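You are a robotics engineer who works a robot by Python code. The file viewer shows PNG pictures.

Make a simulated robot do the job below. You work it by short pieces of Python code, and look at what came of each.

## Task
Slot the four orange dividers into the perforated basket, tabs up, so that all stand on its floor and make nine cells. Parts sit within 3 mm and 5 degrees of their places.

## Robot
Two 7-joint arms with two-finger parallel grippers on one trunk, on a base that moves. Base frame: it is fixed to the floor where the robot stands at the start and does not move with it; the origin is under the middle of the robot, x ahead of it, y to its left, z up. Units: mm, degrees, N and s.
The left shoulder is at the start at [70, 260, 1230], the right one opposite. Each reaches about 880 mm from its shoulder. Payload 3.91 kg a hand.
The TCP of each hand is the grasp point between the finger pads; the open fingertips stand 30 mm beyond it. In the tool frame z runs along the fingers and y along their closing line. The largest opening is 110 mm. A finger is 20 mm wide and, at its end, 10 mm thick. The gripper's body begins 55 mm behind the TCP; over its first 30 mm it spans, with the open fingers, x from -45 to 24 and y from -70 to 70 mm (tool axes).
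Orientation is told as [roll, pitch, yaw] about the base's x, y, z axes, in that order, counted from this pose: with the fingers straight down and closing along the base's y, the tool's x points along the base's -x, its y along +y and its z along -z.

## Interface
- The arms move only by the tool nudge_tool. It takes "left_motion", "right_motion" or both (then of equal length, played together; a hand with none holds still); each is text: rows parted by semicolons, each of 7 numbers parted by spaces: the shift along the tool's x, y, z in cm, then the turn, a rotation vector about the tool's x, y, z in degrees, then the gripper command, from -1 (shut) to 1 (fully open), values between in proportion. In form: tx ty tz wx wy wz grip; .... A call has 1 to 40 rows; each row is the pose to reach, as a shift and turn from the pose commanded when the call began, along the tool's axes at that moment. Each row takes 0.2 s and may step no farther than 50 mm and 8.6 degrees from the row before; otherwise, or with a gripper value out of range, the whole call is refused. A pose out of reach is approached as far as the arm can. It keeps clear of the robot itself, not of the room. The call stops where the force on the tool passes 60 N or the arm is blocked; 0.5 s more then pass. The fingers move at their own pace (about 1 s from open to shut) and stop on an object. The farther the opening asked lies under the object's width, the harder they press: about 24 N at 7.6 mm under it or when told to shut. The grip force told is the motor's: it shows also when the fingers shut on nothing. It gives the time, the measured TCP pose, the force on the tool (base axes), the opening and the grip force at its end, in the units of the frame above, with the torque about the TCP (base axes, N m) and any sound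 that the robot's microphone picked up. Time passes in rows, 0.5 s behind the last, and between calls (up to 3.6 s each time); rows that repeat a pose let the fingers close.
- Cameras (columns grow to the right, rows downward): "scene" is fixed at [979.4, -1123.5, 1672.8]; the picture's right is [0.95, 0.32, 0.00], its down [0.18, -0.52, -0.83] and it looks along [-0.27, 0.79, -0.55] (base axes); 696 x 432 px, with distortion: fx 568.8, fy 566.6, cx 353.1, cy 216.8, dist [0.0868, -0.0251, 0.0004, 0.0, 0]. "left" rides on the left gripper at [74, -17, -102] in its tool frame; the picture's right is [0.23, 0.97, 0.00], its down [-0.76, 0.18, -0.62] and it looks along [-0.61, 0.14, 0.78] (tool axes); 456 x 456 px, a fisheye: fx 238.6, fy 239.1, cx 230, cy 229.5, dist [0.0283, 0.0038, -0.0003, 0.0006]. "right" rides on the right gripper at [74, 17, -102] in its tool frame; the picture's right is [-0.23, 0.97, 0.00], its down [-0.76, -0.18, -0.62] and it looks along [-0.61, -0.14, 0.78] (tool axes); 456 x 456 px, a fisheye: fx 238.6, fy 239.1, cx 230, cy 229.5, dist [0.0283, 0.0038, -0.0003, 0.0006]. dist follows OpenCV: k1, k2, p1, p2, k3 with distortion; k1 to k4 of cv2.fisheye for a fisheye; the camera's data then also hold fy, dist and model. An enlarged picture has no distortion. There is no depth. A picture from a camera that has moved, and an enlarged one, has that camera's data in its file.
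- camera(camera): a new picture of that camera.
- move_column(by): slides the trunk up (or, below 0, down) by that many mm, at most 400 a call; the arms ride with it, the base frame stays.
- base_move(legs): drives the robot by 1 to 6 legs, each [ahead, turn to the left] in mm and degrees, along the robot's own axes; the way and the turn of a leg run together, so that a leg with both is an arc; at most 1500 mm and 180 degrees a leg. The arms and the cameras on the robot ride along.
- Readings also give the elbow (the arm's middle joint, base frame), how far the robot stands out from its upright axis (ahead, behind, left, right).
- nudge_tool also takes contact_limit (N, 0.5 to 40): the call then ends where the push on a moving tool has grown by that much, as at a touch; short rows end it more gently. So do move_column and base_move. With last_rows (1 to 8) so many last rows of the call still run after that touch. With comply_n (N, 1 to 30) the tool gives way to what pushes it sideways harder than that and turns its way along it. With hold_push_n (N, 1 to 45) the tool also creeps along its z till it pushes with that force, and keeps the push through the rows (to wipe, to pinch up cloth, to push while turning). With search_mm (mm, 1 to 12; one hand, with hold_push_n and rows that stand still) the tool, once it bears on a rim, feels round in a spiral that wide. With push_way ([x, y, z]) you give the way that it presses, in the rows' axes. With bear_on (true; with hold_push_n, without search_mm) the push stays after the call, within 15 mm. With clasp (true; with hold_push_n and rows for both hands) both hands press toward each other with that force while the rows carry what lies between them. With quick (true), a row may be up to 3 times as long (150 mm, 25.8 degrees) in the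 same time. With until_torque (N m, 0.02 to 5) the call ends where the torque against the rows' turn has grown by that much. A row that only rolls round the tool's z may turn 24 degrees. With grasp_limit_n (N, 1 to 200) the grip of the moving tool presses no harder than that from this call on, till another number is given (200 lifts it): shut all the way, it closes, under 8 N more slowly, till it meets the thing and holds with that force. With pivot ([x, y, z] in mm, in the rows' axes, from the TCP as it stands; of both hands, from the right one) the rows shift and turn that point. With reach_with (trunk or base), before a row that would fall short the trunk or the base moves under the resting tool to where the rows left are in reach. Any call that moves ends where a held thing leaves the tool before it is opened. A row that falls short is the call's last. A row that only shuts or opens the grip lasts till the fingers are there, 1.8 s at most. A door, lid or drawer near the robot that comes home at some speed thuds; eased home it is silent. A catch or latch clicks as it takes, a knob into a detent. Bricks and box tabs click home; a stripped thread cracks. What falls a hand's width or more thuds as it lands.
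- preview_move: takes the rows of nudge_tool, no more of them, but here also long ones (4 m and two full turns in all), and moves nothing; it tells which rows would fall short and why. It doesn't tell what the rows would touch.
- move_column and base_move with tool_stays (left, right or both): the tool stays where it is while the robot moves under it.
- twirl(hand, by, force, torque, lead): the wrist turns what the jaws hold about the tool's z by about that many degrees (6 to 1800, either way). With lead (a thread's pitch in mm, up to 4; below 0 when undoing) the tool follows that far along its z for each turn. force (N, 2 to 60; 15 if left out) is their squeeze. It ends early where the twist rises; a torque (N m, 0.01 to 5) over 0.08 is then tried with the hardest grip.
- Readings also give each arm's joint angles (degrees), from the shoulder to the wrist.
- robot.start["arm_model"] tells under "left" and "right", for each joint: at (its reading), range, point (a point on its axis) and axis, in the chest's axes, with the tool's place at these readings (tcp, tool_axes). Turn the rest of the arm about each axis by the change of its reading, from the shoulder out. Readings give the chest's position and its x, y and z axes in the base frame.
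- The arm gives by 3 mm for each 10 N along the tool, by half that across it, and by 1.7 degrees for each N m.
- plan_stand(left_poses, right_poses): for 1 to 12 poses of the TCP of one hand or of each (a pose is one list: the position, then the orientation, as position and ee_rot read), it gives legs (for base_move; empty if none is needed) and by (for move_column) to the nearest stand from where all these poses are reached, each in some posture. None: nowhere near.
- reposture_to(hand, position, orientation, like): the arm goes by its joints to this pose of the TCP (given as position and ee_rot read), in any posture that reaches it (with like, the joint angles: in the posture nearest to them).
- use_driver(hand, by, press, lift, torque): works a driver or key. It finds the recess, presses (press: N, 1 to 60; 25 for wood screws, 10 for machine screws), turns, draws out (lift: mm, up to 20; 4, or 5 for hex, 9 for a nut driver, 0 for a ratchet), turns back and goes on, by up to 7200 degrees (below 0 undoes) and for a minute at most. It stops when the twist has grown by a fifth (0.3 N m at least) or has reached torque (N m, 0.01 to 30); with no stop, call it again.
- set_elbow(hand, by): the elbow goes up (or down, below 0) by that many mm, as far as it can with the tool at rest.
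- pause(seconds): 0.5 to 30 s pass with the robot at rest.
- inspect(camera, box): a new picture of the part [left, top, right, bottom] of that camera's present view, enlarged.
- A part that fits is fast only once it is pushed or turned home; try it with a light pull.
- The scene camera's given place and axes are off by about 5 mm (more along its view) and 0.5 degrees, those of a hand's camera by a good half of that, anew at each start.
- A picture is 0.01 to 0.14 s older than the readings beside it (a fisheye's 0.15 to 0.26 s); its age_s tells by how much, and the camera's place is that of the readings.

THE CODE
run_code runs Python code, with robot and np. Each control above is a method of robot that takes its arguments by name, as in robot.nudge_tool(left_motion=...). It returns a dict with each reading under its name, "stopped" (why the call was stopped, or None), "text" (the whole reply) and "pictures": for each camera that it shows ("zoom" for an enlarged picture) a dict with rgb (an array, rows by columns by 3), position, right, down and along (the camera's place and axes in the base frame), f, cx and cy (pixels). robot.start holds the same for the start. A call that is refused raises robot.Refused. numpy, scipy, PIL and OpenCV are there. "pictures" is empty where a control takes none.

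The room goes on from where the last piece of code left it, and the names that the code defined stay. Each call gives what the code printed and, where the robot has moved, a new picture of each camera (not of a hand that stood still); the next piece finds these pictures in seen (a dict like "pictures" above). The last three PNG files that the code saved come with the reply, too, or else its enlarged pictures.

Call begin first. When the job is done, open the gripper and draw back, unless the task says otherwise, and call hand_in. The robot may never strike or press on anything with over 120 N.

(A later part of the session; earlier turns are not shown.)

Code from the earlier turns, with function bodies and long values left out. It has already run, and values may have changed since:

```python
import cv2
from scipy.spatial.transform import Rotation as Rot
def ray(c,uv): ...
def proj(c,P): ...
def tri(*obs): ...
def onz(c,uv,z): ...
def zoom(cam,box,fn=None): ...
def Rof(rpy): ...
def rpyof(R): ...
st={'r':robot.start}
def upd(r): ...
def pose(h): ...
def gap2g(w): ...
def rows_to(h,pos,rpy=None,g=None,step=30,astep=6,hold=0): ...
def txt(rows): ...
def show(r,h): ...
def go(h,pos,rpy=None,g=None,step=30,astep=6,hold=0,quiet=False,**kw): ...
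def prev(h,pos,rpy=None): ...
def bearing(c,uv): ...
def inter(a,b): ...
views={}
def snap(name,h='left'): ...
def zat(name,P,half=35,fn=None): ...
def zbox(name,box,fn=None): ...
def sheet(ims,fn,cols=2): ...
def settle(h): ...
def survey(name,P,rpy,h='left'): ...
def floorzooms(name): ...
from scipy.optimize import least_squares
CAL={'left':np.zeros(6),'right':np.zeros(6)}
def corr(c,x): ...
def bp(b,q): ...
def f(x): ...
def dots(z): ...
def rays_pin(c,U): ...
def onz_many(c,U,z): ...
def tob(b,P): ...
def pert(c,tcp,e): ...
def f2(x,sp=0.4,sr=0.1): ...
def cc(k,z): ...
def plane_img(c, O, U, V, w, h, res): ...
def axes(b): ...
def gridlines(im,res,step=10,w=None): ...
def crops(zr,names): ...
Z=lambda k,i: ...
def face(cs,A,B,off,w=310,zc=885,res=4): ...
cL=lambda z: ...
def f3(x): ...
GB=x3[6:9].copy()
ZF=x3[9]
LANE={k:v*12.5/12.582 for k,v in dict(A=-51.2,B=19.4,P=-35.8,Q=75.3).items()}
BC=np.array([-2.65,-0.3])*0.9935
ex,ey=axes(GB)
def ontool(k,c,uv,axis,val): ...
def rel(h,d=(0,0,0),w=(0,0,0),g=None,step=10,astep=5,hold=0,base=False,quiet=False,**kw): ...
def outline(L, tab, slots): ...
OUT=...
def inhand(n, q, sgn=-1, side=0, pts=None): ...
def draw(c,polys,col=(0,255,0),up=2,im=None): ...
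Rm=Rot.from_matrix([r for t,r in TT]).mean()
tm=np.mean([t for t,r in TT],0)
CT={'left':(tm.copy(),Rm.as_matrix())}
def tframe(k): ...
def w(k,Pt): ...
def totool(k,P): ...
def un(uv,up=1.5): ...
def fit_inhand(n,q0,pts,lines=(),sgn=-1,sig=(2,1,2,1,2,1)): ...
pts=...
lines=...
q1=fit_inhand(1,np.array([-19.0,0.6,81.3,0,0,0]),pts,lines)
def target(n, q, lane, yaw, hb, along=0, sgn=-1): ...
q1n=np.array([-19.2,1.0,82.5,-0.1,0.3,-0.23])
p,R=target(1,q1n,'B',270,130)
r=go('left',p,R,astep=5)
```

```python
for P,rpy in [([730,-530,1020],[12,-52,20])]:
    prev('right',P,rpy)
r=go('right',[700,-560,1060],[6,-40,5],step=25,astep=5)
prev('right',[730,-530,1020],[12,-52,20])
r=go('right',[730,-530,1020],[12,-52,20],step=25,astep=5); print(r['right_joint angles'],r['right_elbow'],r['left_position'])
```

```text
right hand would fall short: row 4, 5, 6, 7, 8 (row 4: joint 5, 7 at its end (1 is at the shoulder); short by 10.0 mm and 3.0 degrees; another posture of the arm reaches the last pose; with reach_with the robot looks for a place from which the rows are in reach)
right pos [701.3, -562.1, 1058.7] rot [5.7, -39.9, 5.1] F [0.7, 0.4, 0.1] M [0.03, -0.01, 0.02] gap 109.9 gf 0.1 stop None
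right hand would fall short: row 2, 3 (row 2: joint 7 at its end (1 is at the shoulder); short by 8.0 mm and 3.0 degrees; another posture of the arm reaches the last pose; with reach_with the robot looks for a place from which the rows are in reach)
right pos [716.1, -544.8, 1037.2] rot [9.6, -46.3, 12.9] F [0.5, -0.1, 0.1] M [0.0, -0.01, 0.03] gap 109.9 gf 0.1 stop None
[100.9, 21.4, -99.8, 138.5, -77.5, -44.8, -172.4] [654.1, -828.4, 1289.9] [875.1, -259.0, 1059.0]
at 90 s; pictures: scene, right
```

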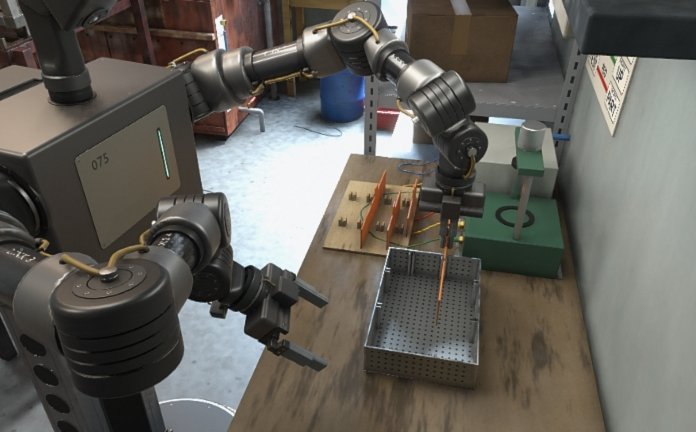

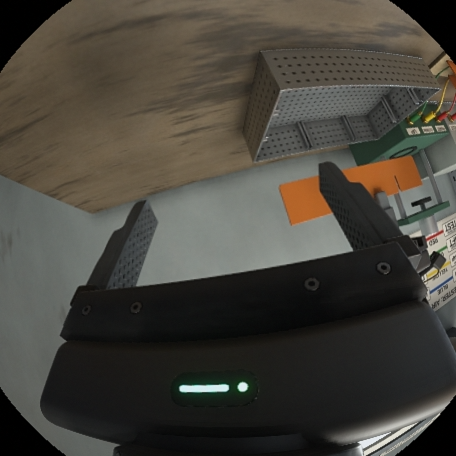

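```python
def locate(k,idx=None,verbose=True):
    v=views[k]; v['e']=np.zeros(6); zs=[v['z'][i] for i in (idx if idx is not None else range(len(v['z'])))]
    ds=[dots(z) for z in zs]
    for it,tol in enumerate((4.5,1.5,0.8)):
        ob=[]
        for z,d in zip(zs,ds):
            if not len(d): continue
            q=tob(GB,onz_many(cc(k,z),d,ZF)); ij=np.round(q[:,:2]/12.5); e=q[:,:2]-ij*12.5
            ok=(np.abs(e).max(1)<tol)&(np.abs(q[:,0]-BC[0])<94)&(np.abs(q[:,1])<143)
            ob.append((corr(z,CAL[v['h']]),d[ok],bp(GB,np.c_[ij[ok]*12.5,np.full(ok.sum(),ZF)])))
        def f(e): return np.r_[np.concatenate([(proj(pert(c,v['pose'][0],e),P)-d).ravel() for c,d,P in ob if len(d)])/0.5,e[:3]/2,e[3:]/0.3]
        s=least_squares(f,v['e'],loss='soft_l1'); v['e']=s.x
    if verbose: print(k,'n',sum(len(o[1]) for o in ob),'e',s.x,'med',np.median(np.abs(s.fun))*.5)
def report(k,n,q,lane,sgn=-1):
    L=OUT[n][:,0].max()
    P=tob(GB,w(k,inhand(n,q,sgn,0,[(-L,0),(L,0),(0,0),(0,60)])))
    a=0 if lane in 'AB' else 1
    out=np.c_[P[:,a]-LANE[lane],P[:,1-a]-BC[1-a],P[:,2]-ZF]
    for nm,o in zip(('end-','end+','mid','midtop'),out): print('  %-6s across %.2f along %.2f height %.2f'%(nm,*o))
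    return out
def look(k,boxes=([130,10,260,140],[220,10,350,140],[120,100,250,230])):
    settle('left'); snap(k)
    for b in boxes: zbox(k,b)
    locate(k)
r=rel('right',g=gap2g(6),quiet=True)
p,R=target(1,q1n,'B',270,74)
r=go('left',p,R,step=10)
look('i1'); o=report('i1',1,q1n,'B'); o=report('i1',1,q1,'B')
sheet([draw(Z('i1',i),[w('i1',inhand(1,q1,side=sd)) for sd in (-1.5,1.5)],up=1.5) for i in (0,1)],'a.png')
```

```text
left pos [872.6, -258.6, 1001.8] rot [0.1, -0.2, -82.8] F [0.3, 0.0, -0.5] M [0.02, 0.0, 0.0] gap 2.8 gf 24.3 stop None
i1 n 175 e [-0.06  0.76 -0.32  0.01 -0.04 -0.1 ] med 0.18944254250334325
  end-   across -1.95 along 144.99 height 74.35
  end+   across -0.64 along -145.01 height 73.71
  mid    across -1.30 along -0.01 height 74.03
  midtop across -1.41 along -0.14 height 134.03
  end-   across -1.91 along 144.76 height 74.82
  end+   across -0.60 along -145.21 height 70.99
  mid    across -1.26 along -0.22 height 72.91
  midtop across -1.41 along -1.02 height 132.90
at 93 s; pictures: scene, right, left, a.png
```

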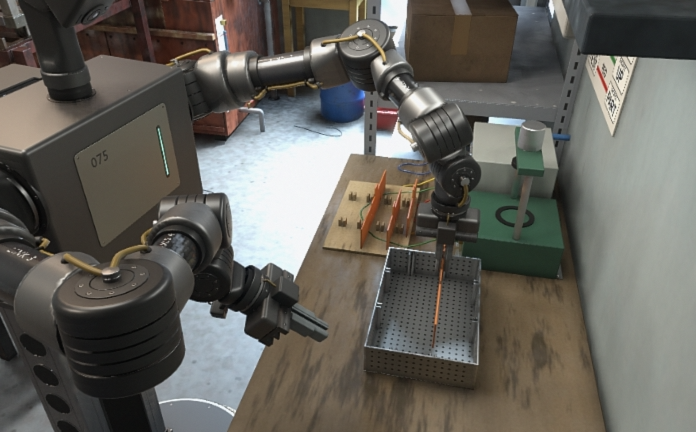

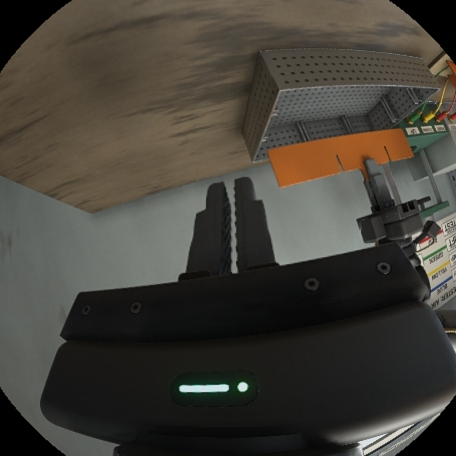

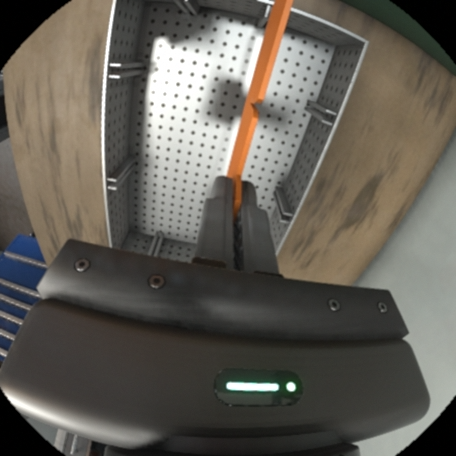

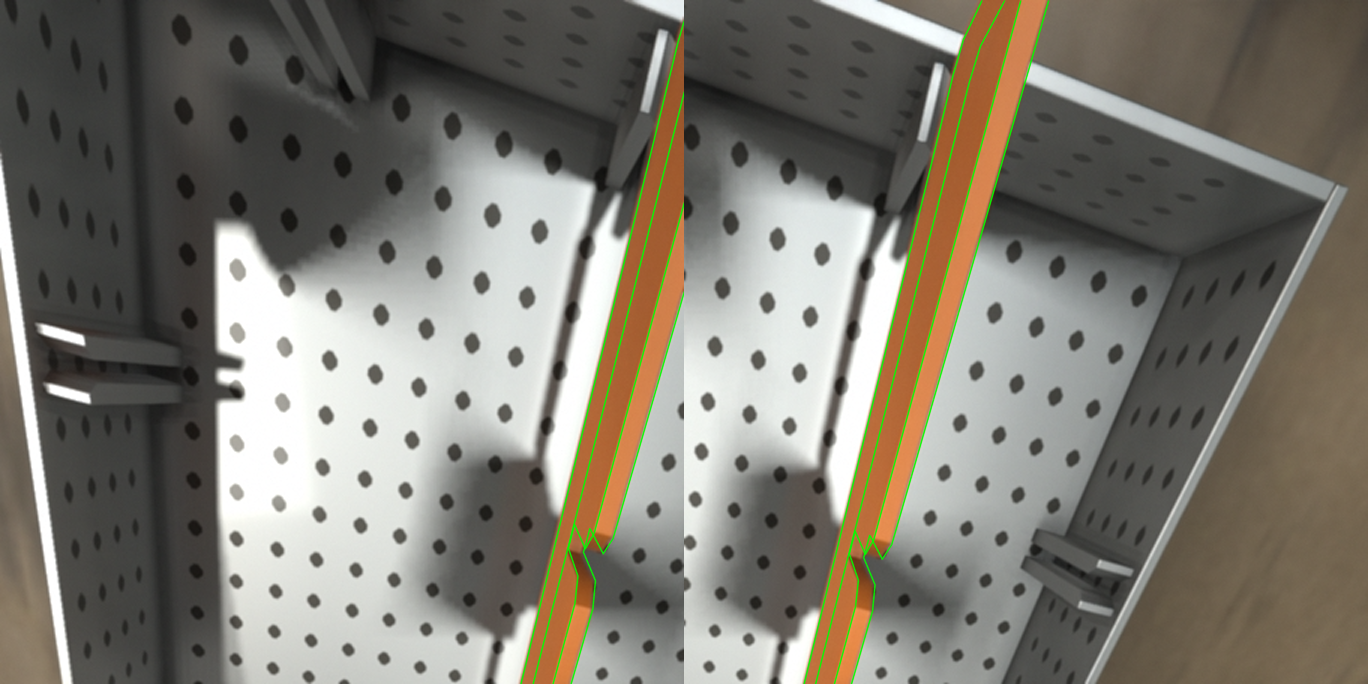

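```python
HR=64.0; HG=58.5
def basket_polys():
    out=[]
    for a,b,h in [(97.1,147.2,HR),(99.6,149.7,HR),(99.6,149.7,-3)]:
        out.append(bp(GB,[[BC[0]+sx*a,BC[1]+sy*b,ZF+h] for sx,sy in [(-1,-1),(1,-1),(1,1),(-1,1),(-1,-1)]]))
    for ln,v in LANE.items():
        for s in (-1,1):
            for t in (-1,1):
                Lh=147.2 if ln in 'AB' else 97.1
                pts=[(v+t*u,s*(Lh-l)) for u,l in [(4,0),(6,0),(6,10),(4,10),(4,0)]]
                out.append(bp(GB,[[a,BC[1]+b,ZF+HG] if ln in 'AB' else [BC[0]+b,a,ZF+HG] for a,b in pts]))
    return out
snap('s1','right')
for b in ([235,40,335,140],[235,110,325,200],[360,40,456,136],[345,90,435,180]): zbox('s1',b)
def over(k,idx,polys2=(),up=1.5):
    ims=[]
    for i in idx:
        c=Z(k,i); im=draw(c,basket_polys(),(0,255,255),up); ims.append(draw(c,polys2,(0,255,0),up,im))
    return ims
sheet(over('s1',range(4),[w('i1',inhand(1,q1n,side=sd)) for sd in (-1.5,)]),'a.png')
sheet(over('i1',range(2)),'b.png')
```

```text
at 93 s; pictures: a.png, b.png
```

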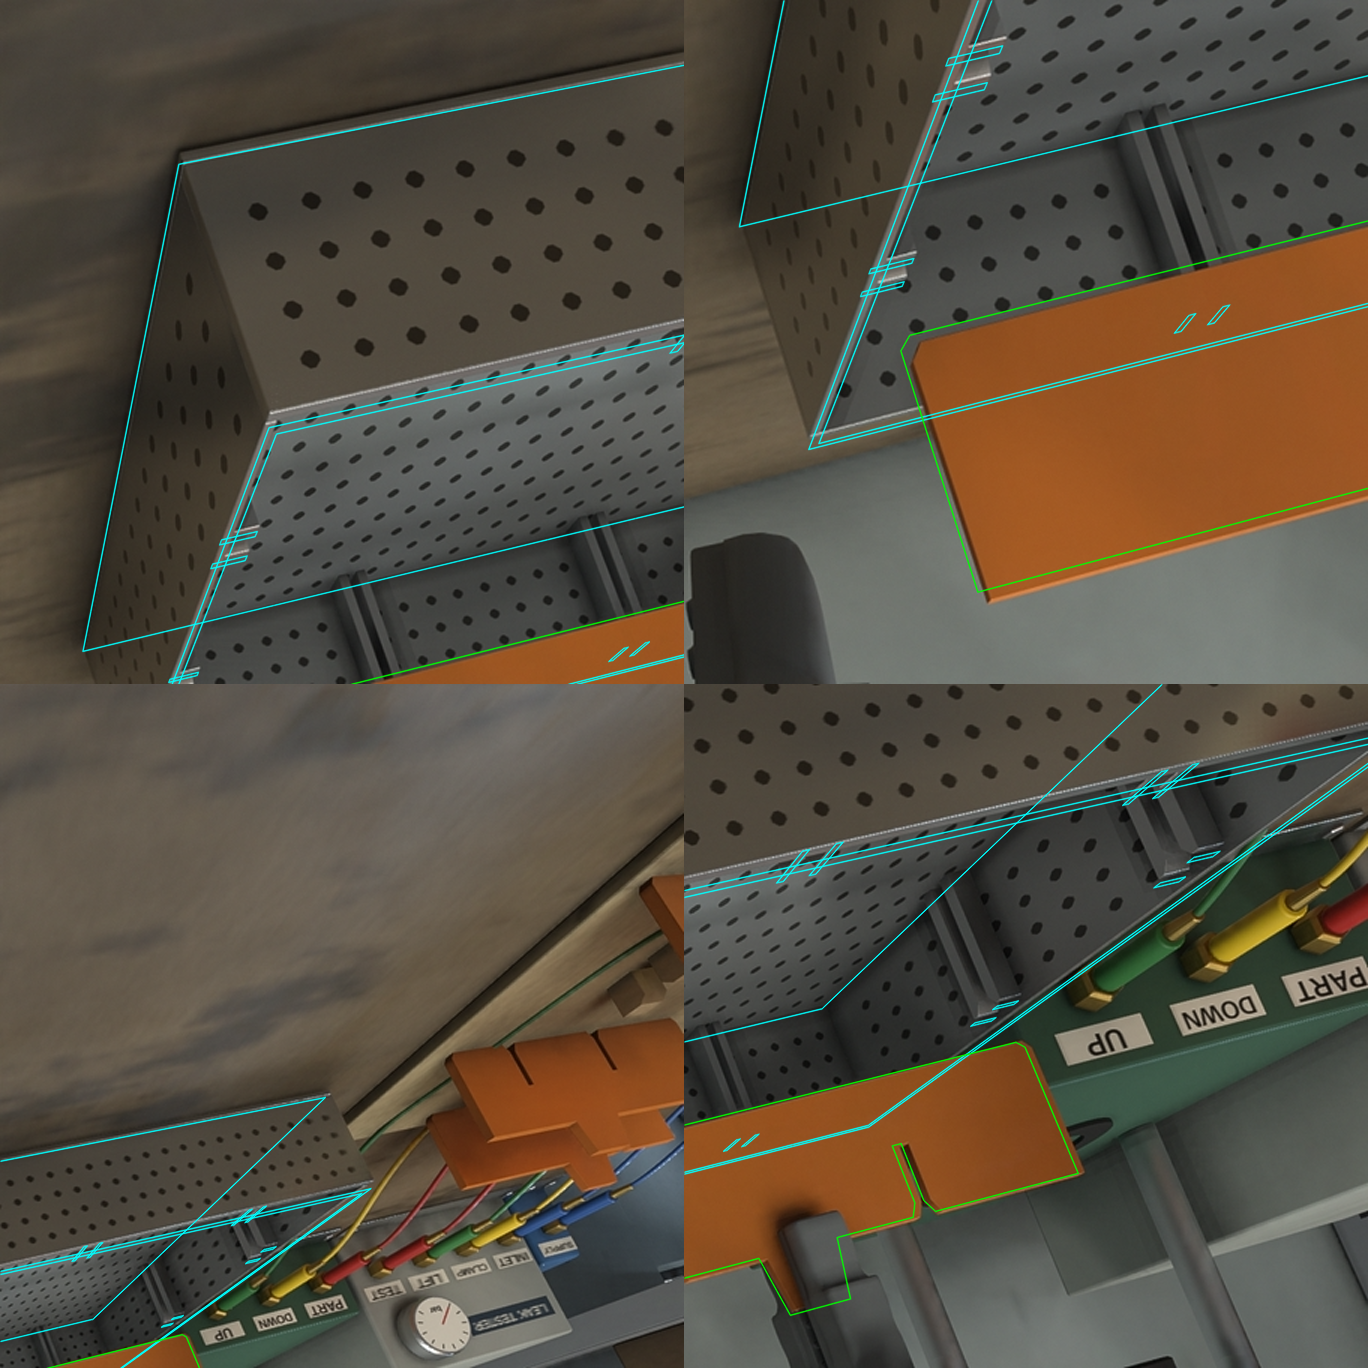

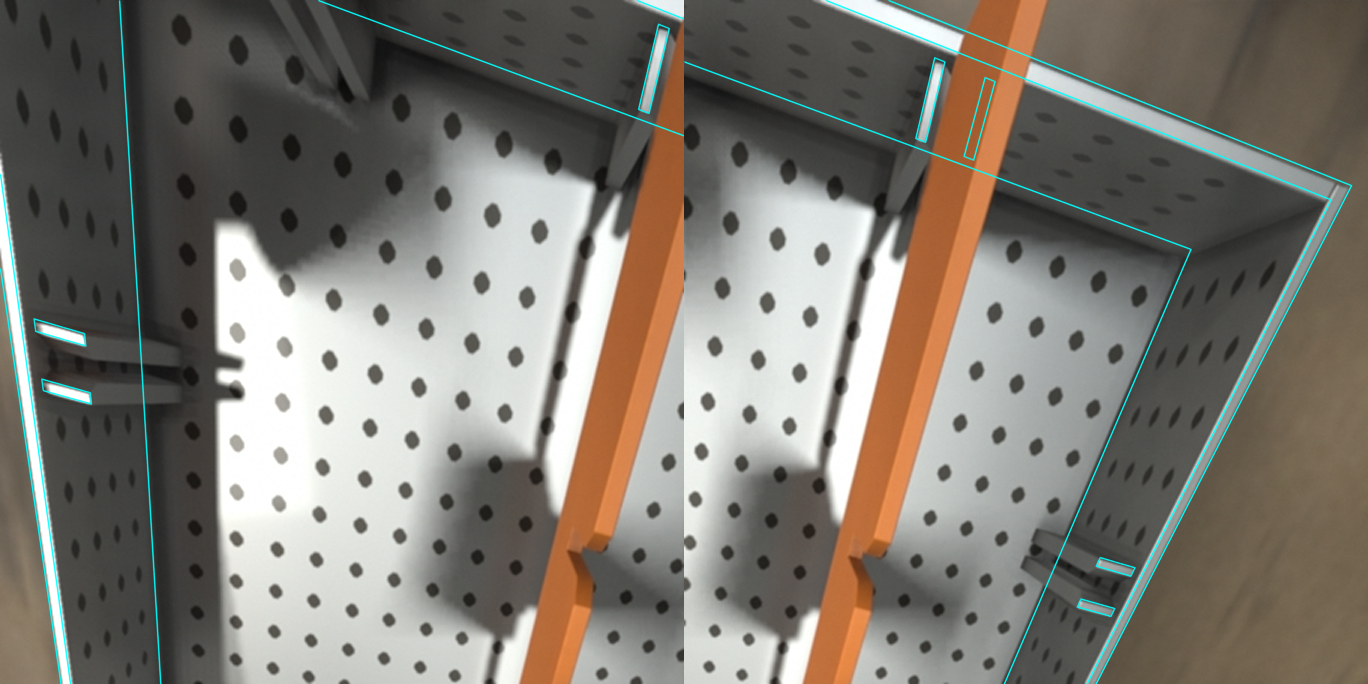

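```python
def B(x,y,h): return bp(GB,[x,y,ZF+h])[0]
HR=63.5; HG=58.2
rp=[(0,B(BC[0]-99.6,BC[1]-149.7,HR),(269,412)),(1,B(BC[0]+99.6,BC[1]-149.7,HR),(126,437)),(2,B(BC[0]-99.6,BC[1]+149.7,HR),(372,498)),
(1,B(LANE['A']-5,BC[1]-137.2,HG),(322,38)),(1,B(LANE['A']+5,BC[1]-137.2,HG),(306,75)),(1,B(LANE['B']-5,BC[1]-137.2,HG),(232,253)),(1,B(LANE['B']+5,BC[1]-137.2,HG),(223,276)),
(3,B(LANE['A']-5,BC[1]+142.2,HG),(523,165)),(3,B(LANE['A']+5,BC[1]+142.2,HG),(491,189)),(3,B(LANE['B']-5,BC[1]+142.2,HG),(323,315)),(3,B(LANE['B']+5,BC[1]+142.2,HG),(301,331))]
v=views['s1']
def fr(x): return np.r_[np.concatenate([proj(corr(v['z'][i],x),P)[0]-un(uv) for i,P,uv in rp]),x[:3]/3,x[3:]/0.35]
s=least_squares(fr,np.zeros(6)); print(s.x,s.fun); CAL['right']=s.x.copy()
locate('s1',[0,1])
print([ (proj(Z('s1',i),P)[0]-un(uv)).round(1).tolist() for i,P,uv in rp])
# divider corners in the right view, on the plane of its near face
pl=w('i1',inhand(1,q1n,-1,-1.5,[(-145,0),(145,0),(0,60)])); nrm=np.cross(pl[1]-pl[0],pl[2]-pl[0]); nrm/=np.linalg.norm(nrm)
def onplane(c,uv,P0,nrm): o,d=ray(c,uv); return o+d*((P0-o)@nrm)/(d@nrm)
for nm,i,uv in [('near chamfer low',1,(237,342)),('near chamfer up',1,(229,362)),('near top',1,(305,598)),('far chamfer low',3,(337,357)),('far chamfer up',3,(348,361)),('far top',3,(399,488)),('slot bottom',3,(220,460))]:
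    P=tob(GB,onplane(Z('s1',i),un(uv),pl[0],nrm))[0]; print(nm,P-[LANE['B'],BC[1],ZF])
sheet(over('s1',(1,3),[w('i1',inhand(1,q1n,side=sd)) for sd in (-1.5,)]),'a.png')
```

```text
[-0.65  1.57  0.66  0.01 -0.04  0.07] [ 1.69  2.58  0.64  2.68  0.55  0.78 -0.86 -1.   -0.48 -0.92 -0.2  -1.47 -0.72 -1.1   0.18 -0.52 -1.14  0.57  0.8  -0.39  0.58  0.17 -0.22  0.52
  0.22  0.03 -0.11  0.19]
s1 n 53 e [-0.76  0.54 -0.44  0.09 -0.19 -0.16] med 0.1382571297355497
[[0.1, 3.1], [0.1, 1.3], [1.2, -0.3], [-2.6, -1.1], [-2.1, -1.2], [-1.2, -2.3], [-1.7, -2.1], [1.0, -2.5], [-0.4, -1.4], [1.3, -2.2], [1.0, -1.6]]
near chamfer low [  -2.16 -141.14   77.93]
near chamfer up [  -2.16 -144.26   81.91]
near top [  -2.27 -144.35  137.46]
far chamfer low [ -3.44 141.27  77.55]
far chamfer up [ -3.46 145.17  80.36]
far top [ -3.57 144.06 137.14]
slot bottom [ -3.2   75.67 106.97]
at 93 s; pictures: a.png
```

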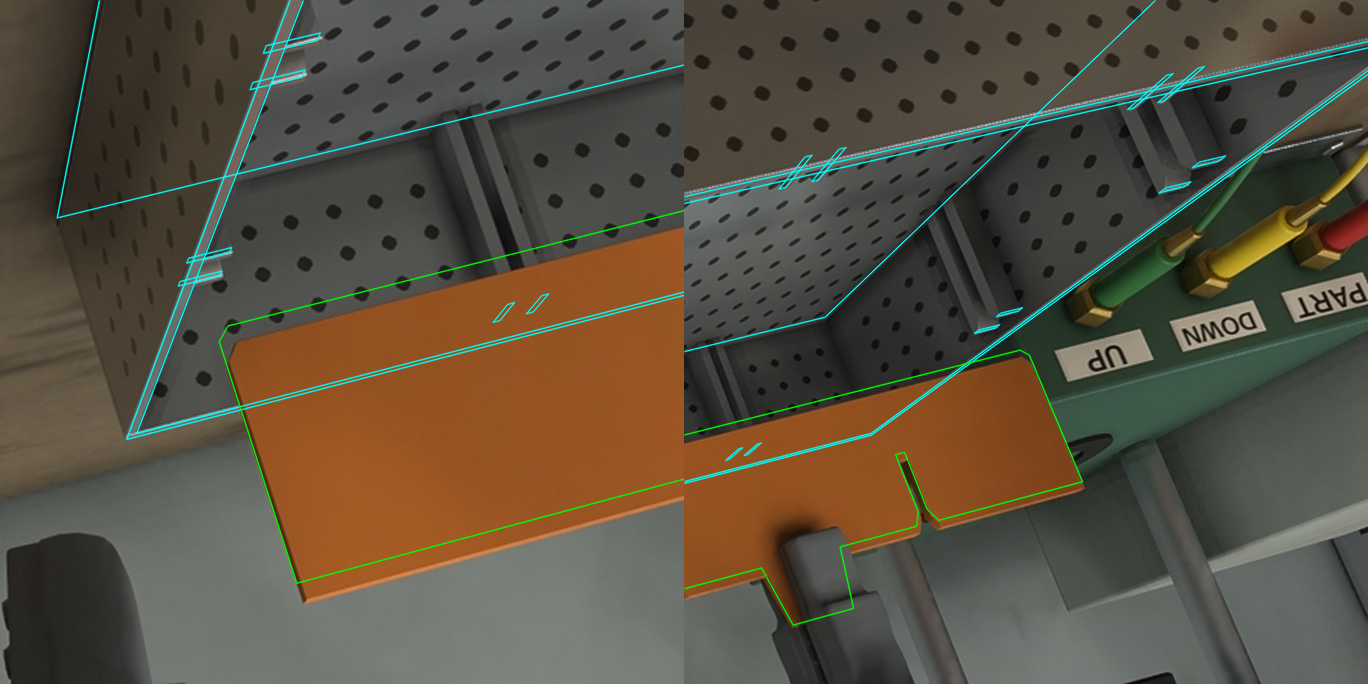

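```python
q1n=fit_inhand(1,np.array([-19.2,0.65,79.2,-0.1,0.2,-0.23]),pts[4:],lines,sig=(1,1,0.02,0.3,0.01,1))
def correct(o,lane,dz=0,gain=1.0,**kw):
    u,v=(ex,ey) if lane in 'AB' else (ey,ex)
    d=-o[2,0]*u-o[2,1]*v+np.array([0,0,dz])
    slope=(o[1,0]-o[0,0])/(o[1,1]-o[0,1]); wz=np.degrees(slope)*(1 if lane in 'AB' else -1)
    print('shift',d,'yaw',wz)
    return rel('left',d*[gain,gain,1],(0,0,wz*gain),base=True,step=4,**kw)
o=report('i1',1,q1n,'B')
r=correct(o,'B',dz=-10,contact_limit=3)
look('i2'); o=report('i2',1,q1n,'B')
```

```text
q [-19.76   0.63  79.21  -0.21   0.2   -0.19] sd [0.04 0.18 0.02 0.11 0.01 0.08]
res [-2.8  -1.06  2.97  2.22 -1.7  -0.94  1.8   1.45 -0.84  0.63  0.98 -2.37 -1.34  1.06  0.21]
  end-   across -2.22 along 144.44 height 77.39
  end+   across -1.12 along -145.55 height 77.27
  mid    across -1.67 along -0.56 height 77.33
  midtop across -1.91 along -0.58 height 137.33
shift [  1.59   0.76 -10.  ] yaw -0.21768110465352852
left pos [875.1, -258.7, 991.1] rot [0.1, -0.1, -82.8] F [0.0, -0.1, -1.3] M [-0.03, 0.02, -0.02] gap 2.8 gf 23.7 stop None
i2 n 165 e [-0.04  0.29  0.46 -0.01 -0.03 -0.01] med 0.19908882566383568
  end-   across -0.24 along 144.55 height 66.06
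  end+   across 0.83 along -145.45 height 65.93
  mid    across 0.30 along -0.45 height 66.00
  midtop across 0.02 along -0.48 height 125.99
at 95 s; pictures: scene, left, 198_zoom.png, 199_zoom.png, 200_zoom.png
```

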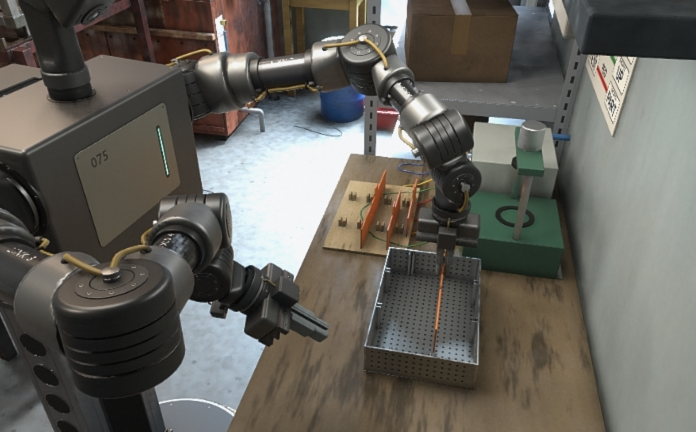

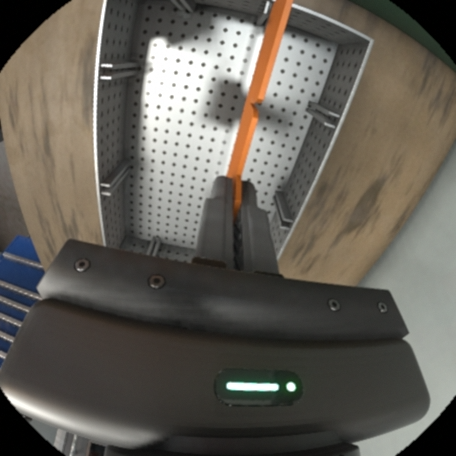

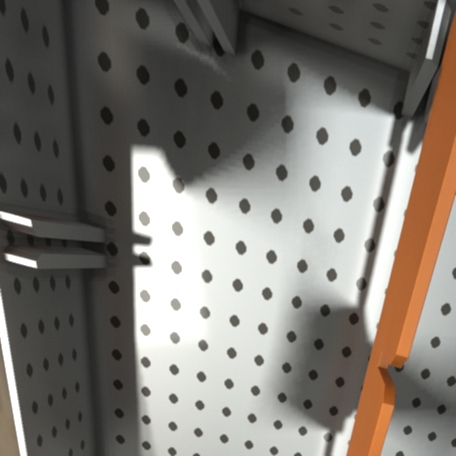

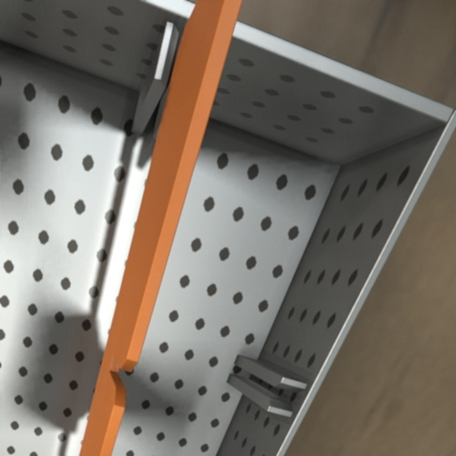

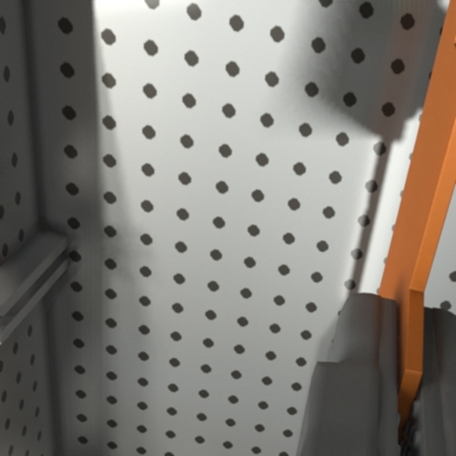

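```python
def side(k,boxes=([235,90,325,180],[345,80,435,170],[235,40,335,140])):
    snap(k,'right')
    for b in boxes: zbox(k,b)
    return [np.ascontiguousarray(z['rgb'][::-1,::-1]) for z in views[k]['z']]
r=correct(o,'B',dz=-22,gain=0.8,contact_limit=3,hold=2); print(r['left_mean force'] if 'left_mean force' in r else '')
look('i3'); o=report('i3',1,q1n,'B')
ims=side('s2'); sheet(ims[:2]+[views['i3']['z'][1],zoom('scene',[400,280,470,370])['rgb'][:,:456]],'a.png')
```

```text
shift [ -0.35   0.41 -22.  ] yaw -0.21211790633422814
left pos [875.2, -259.4, 970.7] rot [-0.1, -0.1, -83.1] F [-0.8, -0.2, 0.0] M [-0.01, 0.02, 0.08] gap 2.8 gf 24.2 stop None
[-0.02, -0.07, -0.41]
i3 n 147 e [ 0.65  0.12  0.12  0.13 -0.02  0.07] med 0.2226987546522281
  end-   across 1.27 along 143.11 height 45.06
  end+   across 0.24 along -146.89 height 44.83
  mid    across 0.75 along -1.89 height 44.95
  midtop across 0.65 along -1.93 height 104.95
at 97 s; pictures: scene, left, a.png
```

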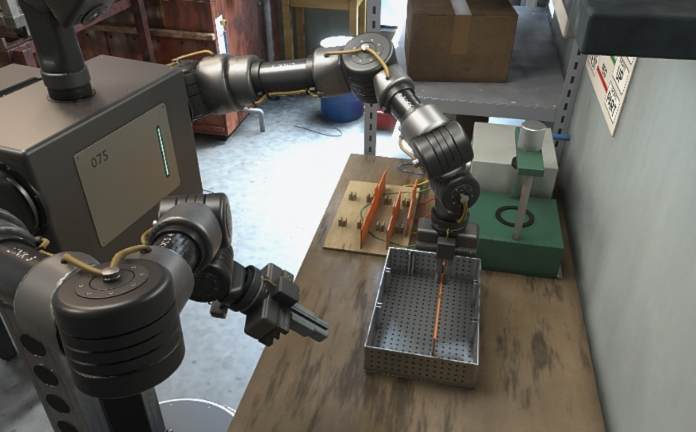

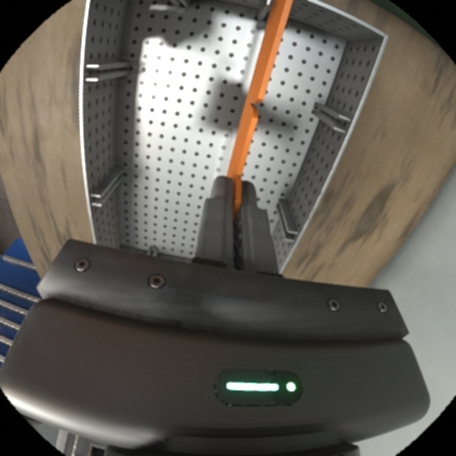

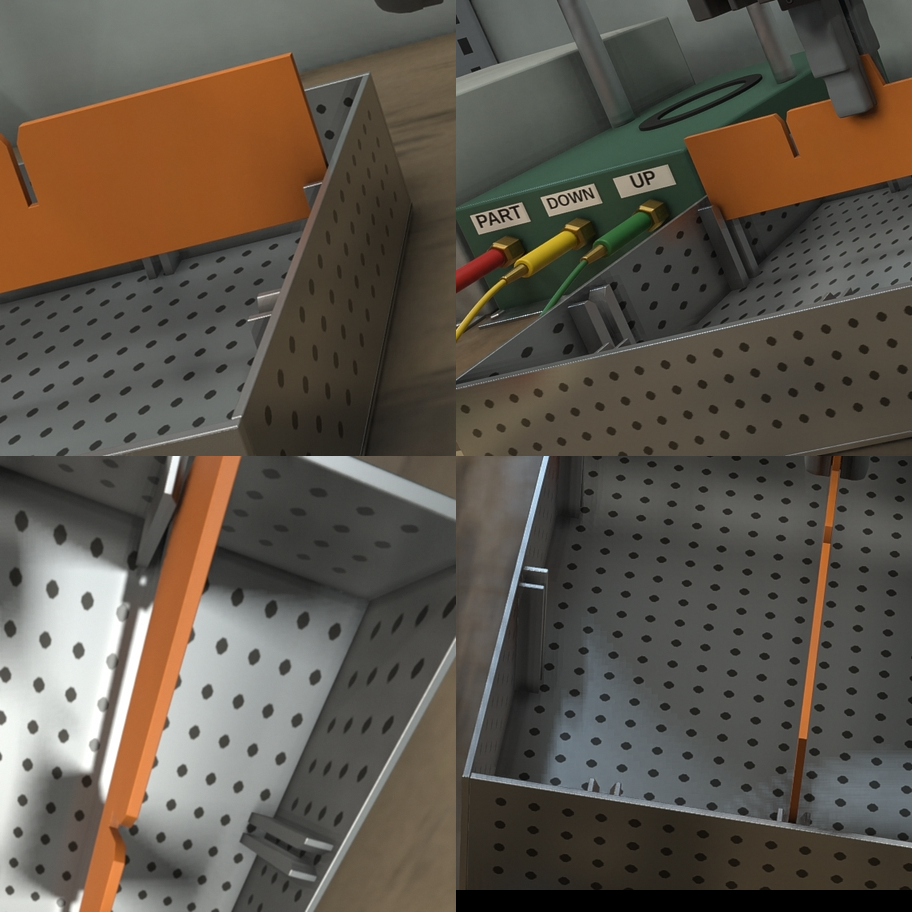

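```python
r=correct(o,'B',dz=-36,gain=0.8,contact_limit=4,hold=2); print(r.get('left_mean force'))
look('i4'); o=report('i4',1,q1n,'B')
sheet([draw(Z('i4',i),[w('i4',inhand(1,q1n,side=sd)) for sd in (-1.5,1.5)],up=1.5,im=over('i4',[i])[0]) for i in (0,1)],'a.png')
```

```text
shift [ -0.98   1.78 -36.  ] yaw 0.20438260243250705
left pos [873.1, -256.2, 933.4] rot [0.0, -0.2, -83.1] F [0.7, 0.4, -0.5] M [-0.01, -0.02, 0.11] gap 2.8 gf 23.8 stop None
[0.51, -0.15, -0.23]
i4 n 115 e [ 0.78 -0.04  0.17  0.03  0.03  0.04] med 0.26247798346577156
  end-   across 0.63 along 146.79 height 8.11
  end+   across -0.10 along -143.21 height 7.57
  mid    across 0.27 along 1.79 height 7.84
  midtop across 0.05 along 1.68 height 67.84
at 100 s; pictures: scene, left, a.png
```

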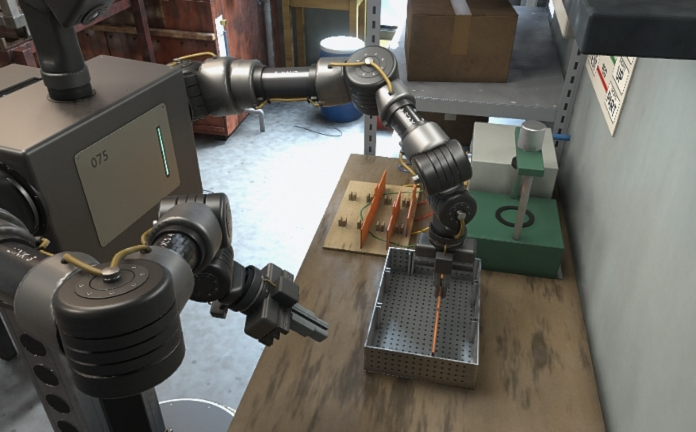

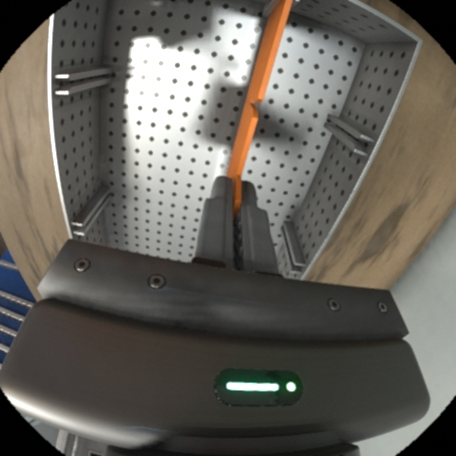

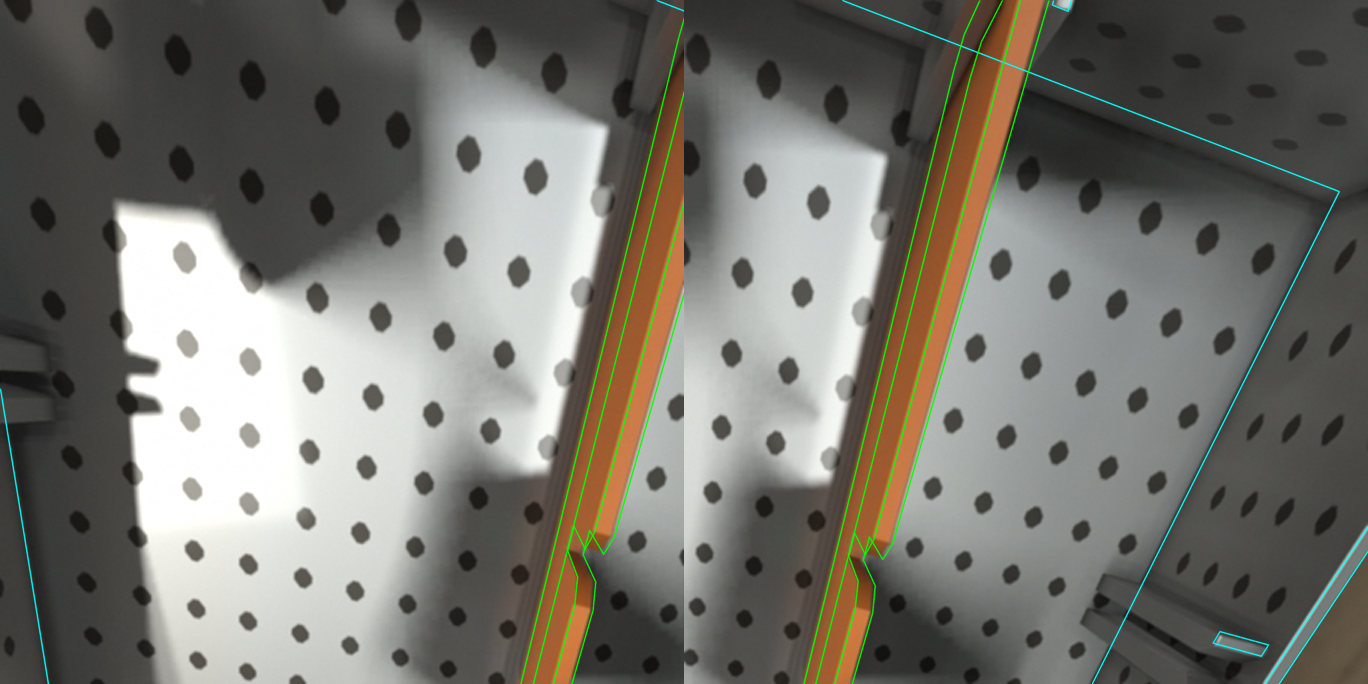

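```python
r=correct(o,'B',dz=-4,gain=0.6,contact_limit=4,hold=2)
look('i5'); o=report('i5',1,q1n,'B')
r=rel('left',(-0.4*o[2,1]*ey)+[0,0,-8],base=True,step=1,contact_limit=3); print(r['stopped'])
look('i6'); o=report('i6',1,q1n,'B'); print(st['r'].get('left_mean force'),st['r']['left_moment'])
sheet(side('s3')[:2],'a.png')
```

```text
shift [-0.04 -1.81 -4.  ] yaw 0.14579482426332627
left pos [875.5, -258.1, 928.6] rot [0.0, -0.1, -83.2] F [0.6, 0.4, -1.8] M [0.01, 0.0, 0.08] gap 2.8 gf 24.0 stop None
i5 n 113 e [ 0.52 -0.37  0.4   0.09 -0.05 -0.04] med 0.2740050389911062
  end-   across 1.18 along 145.27 height 3.94
  end+   across 0.08 along -144.73 height 3.44
  mid    across 0.63 along 0.27 height 3.69
  midtop across 0.46 along 0.17 height 63.69
left pos [873.8, -257.3, 925.7] rot [0.0, -0.1, -83.1] F [0.6, 0.3, 0.6] M [0.09, 0.0, 0.07] gap 2.8 gf 23.8 stop stopped in row 8 (left hand): the force on the tool changed by as much as was asked; the commanded pose now lies on the row's line, as far along as the tool got
stopped in row 8 (left hand): the force on the tool changed by as much as was asked; the commanded pose now lies on the row's line, as far along as the tool got
i6 n 110 e [ 0.75  0.6   0.68  0.07 -0.05  0.02] med 0.2736569291795661
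  end-   across 1.06 along 146.03 height 0.16
  end+   across 0.04 along -143.96 height -0.61
  mid    across 0.55 along 1.04 height -0.22
  midtop across 0.36 along 0.88 height 59.78
[0.35, -0.24, 0.71] [-0.15, -0.03, 0.04]
at 105 s; pictures: scene, left, a.png
```

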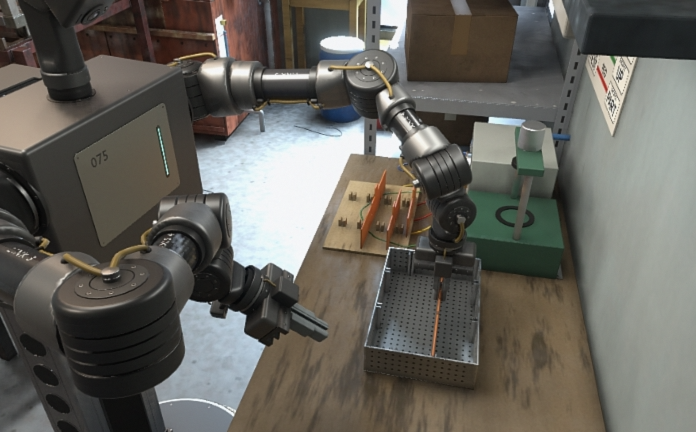

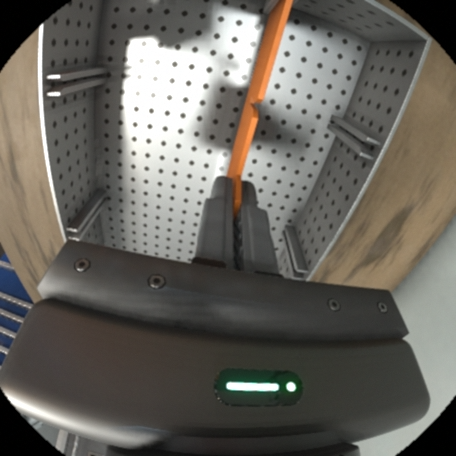

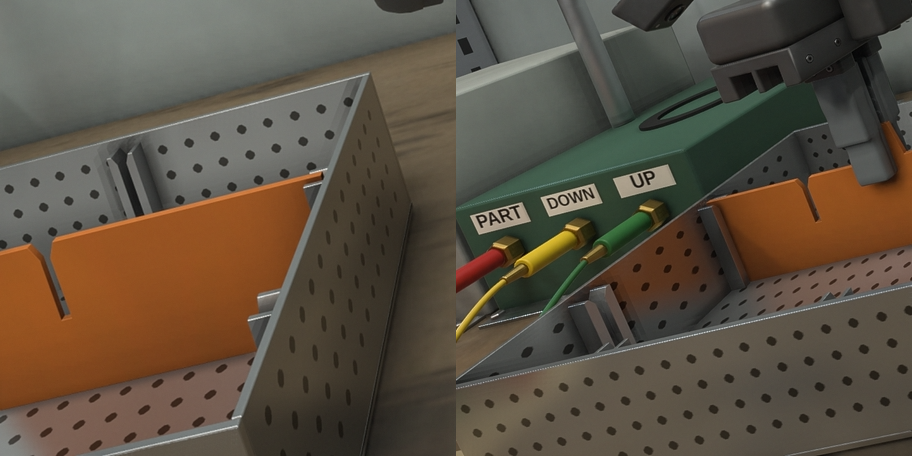

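```python
r=rel('left',-1.0*ey-0.3*ex+[0,0,0.3],base=True,step=1,hold=2)
look('i7'); o=report('i7',1,q1n,'B')
r=rel('left',g=gap2g(20),hold=2)
r=rel('left',(0,0,-70),step=10,contact_limit=4)
look('i8')
zs=[zat('i8',B(LANE['B'],y,60),35) for y in (LANE['Q'],140)]
def ortho(k,x,y,h,size=32,res=10,idx=None,lab=''):
    P=B(x,y,h); best=None
    for i in (idx if idx is not None else range(len(views[k]['z']))):
        c=Z(k,i); u=proj(c,P)[0]
        if 5<u[0]<c['rgb'].shape[1]-5 and 5<u[1]<c['rgb'].shape[0]-5 and (best is None or c['f']>best['f']): best=c
    if best is None: best=cc(k,views[k]['main'])
    im=gridlines(plane_img(best,P,ex,ey,size,size,res),res,5); cv2.putText(im,lab,(5,20),0,0.7,(255,255,0),2); return im
sheet([ortho('i8',LANE['B'],LANE['Q'],60,lab='BQ'),ortho('i8',LANE['B'],BC[1]+145,60,lab='B+')],'a.png')
```

```text
left pos [874.4, -257.6, 926.5] rot [0.0, -0.2, -83.1] F [-0.4, 0.5, -0.4] M [0.01, 0.05, 0.07] gap 2.8 gf 23.5 stop None
i7 n 112 e [-0.37 -0.16  0.03  0.19  0.05  0.02] med 0.2653604582333031
  end-   across 1.26 along 144.92 height 0.60
  end+   across 0.43 along -145.08 height 0.31
  mid    across 0.84 along -0.08 height 0.46
  midtop across 0.69 along -0.14 height 60.46
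left pos [874.4, -257.8, 926.2] rot [-0.1, -0.2, -83.1] F [0.0, -0.1, -0.8] M [0.01, -0.02, 0.0] gap 19.6 gf 0.2 stop None
left pos [870.5, -257.5, 995.7] rot [0.0, -0.2, -83.1] F [-1.1, -0.8, 0.0] M [0.02, -0.01, -0.02] gap 19.6 gf 0.0 stop None
i8 n 183 e [-0.26 -0.3  -0.62  0.07 -0.03 -0.03] med 0.19779259929524073
at 111 s; pictures: scene, left, a.png
```

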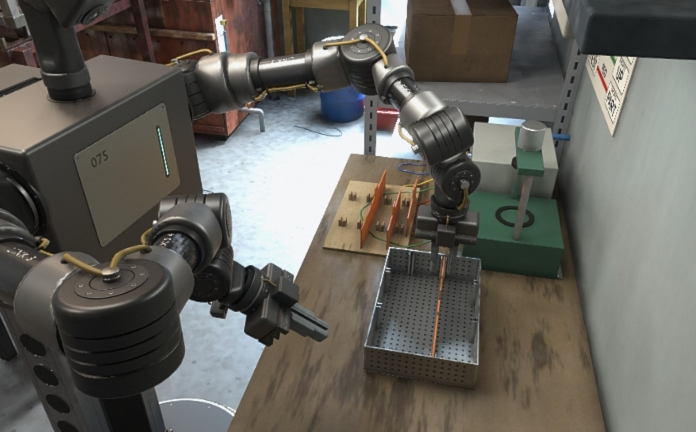

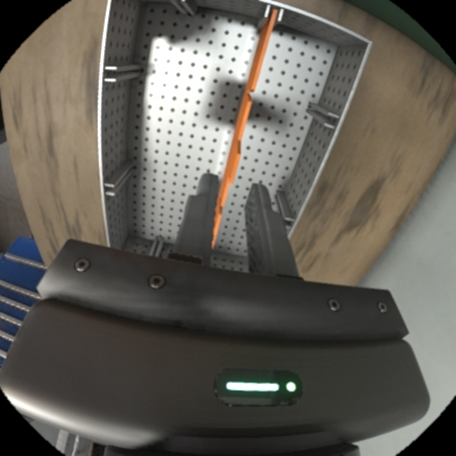

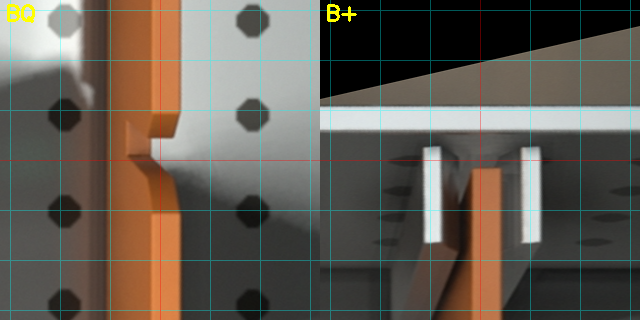

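```python
r=go('left',[820,-200,1060],[0,0,187])
r=go('left',[745,0,1050],[0,0,97])
v=survey('r5',[737,84,1000],[0,0,97])
zs=[zat('r5',P,35) for P in ([750,-23,900],[737,84,925],[728,160,908],[710,-5,925])]
sheet(zs,'a.png')
```

```text
left pos [823.8, -199.9, 1059.2] rot [0.3, 0.1, -173.1] F [0.2, -0.6, 0.6] M [0.0, 0.01, -0.04] gap 19.6 gf 0.0 stop None
left pos [742.7, -0.8, 1052.5] rot [0.4, 0.0, 97.2] F [-0.4, 0.1, 0.2] M [0.05, -0.02, -0.04] gap 19.6 gf 0.1 stop None
left pos [738.8, 82.6, 999.5] rot [0.0, 0.0, 97.3] F [-0.3, 0.8, -0.2] M [0.03, 0.02, -0.02] gap 19.6 gf 0.1 stop None
r5 [514.5, 124.5, 1324.6] [122.8, 59.6, -136.9, 89.8, -72.1, 15.9, -145.1]
at 120 s; pictures: scene, left, a.png
```

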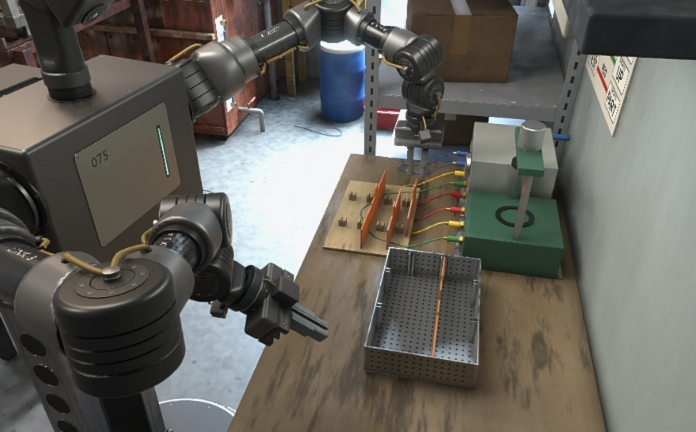

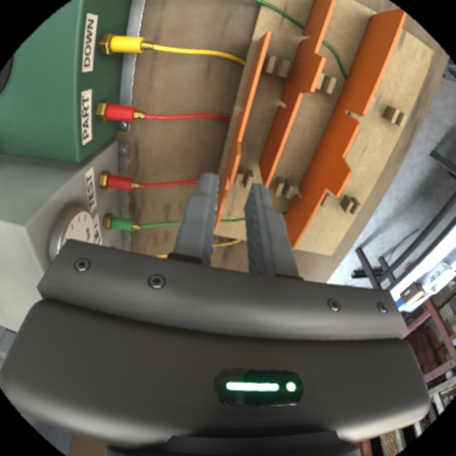

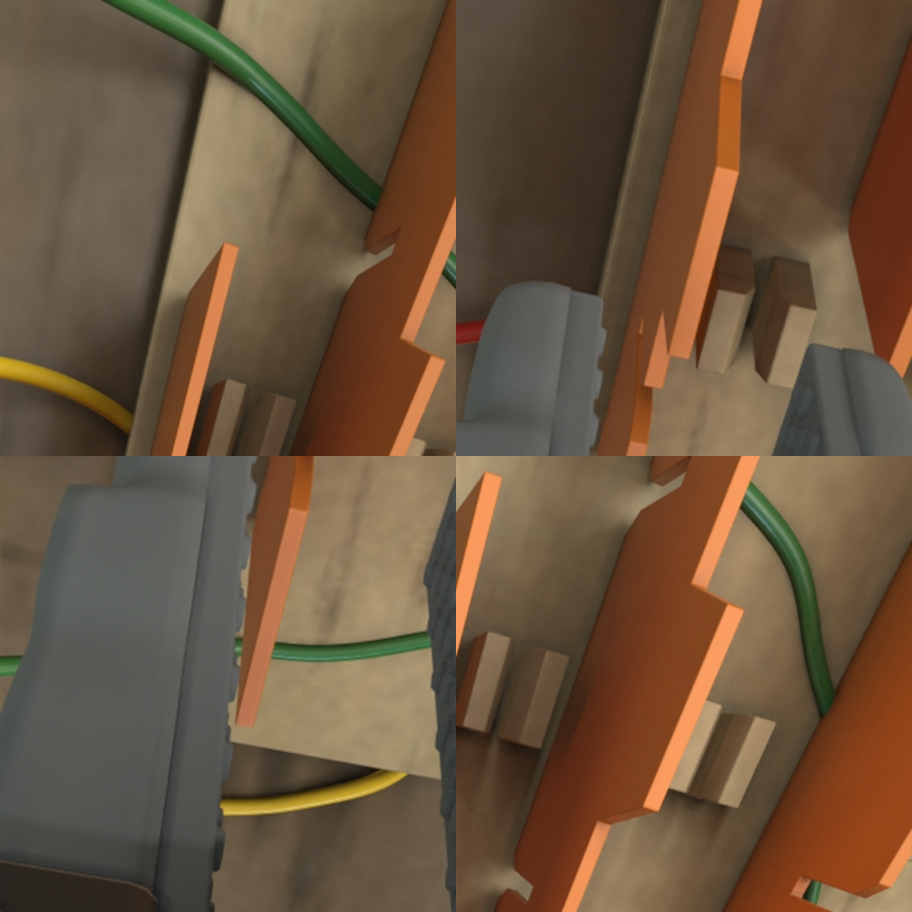

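```python
for zt in (908,909.5,911):
    a=onz(Z('r5',0),(231,245),zt); b=onz(Z('r5',2),(245,270),zt); print(zt,a,b,np.linalg.norm(a-b))
zt=909.5
a=onz(Z('r5',0),(231,245),zt); b=onz(Z('r5',2),(245,270),zt); yaw=np.degrees(np.arctan2(*(b-a)[[1,0]]))
t1=onz(Z('r5',1),(273,168),zt+25); t2=onz(Z('r5',1),(223,357),zt+25); tab=(t1+t2)/2; print(yaw,t1,t2,tab,(a+b)/2+13*(b-a)/np.linalg.norm(b-a))
pT,RT=tframe('r5'); print(pT,rpyof(RT),pose('left')[0])
# aim: tab at tool (0,0.6)
Rt=Rof([0,0,yaw]); pt=np.array([tab[0],tab[1],950.])-0.6*Rt[:,1]
r=rel('left',pt-pT,Rot.from_matrix(Rt@RT.T).as_rotvec(degrees=True),base=True,step=5,contact_limit=3)
settle('left'); snap('g4'); z=zbox('g4',[180,130,290,240],'a.png')
```

```text
908 [749.33 -22.66 908.  ] [725.54 167.58 908.  ] 191.72478737250847
909.5 [749.45 -22.38 909.5 ] [725.85 166.39 909.5 ] 190.24154310890597
911 [749.57 -22.11 911.  ] [726.15 165.19 911.  ] 188.7582988453035
97.12664591468983 [737.98  70.79 934.5 ] [734.89  96.26 934.5 ] [736.43  83.53 934.5 ] [736.04  84.9  909.5 ]
[739.24  82.87 999.54] [-0.17 -0.09 96.77] [738.6  82.8 999.1]
left pos [736.1, 82.8, 949.8] rot [0.0, 0.1, 97.3] F [-0.6, 0.8, -0.1] M [0.0, 0.02, 0.03] gap 19.6 gf 0.1 stop None
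at 123 s; pictures: scene, left, a.png
```

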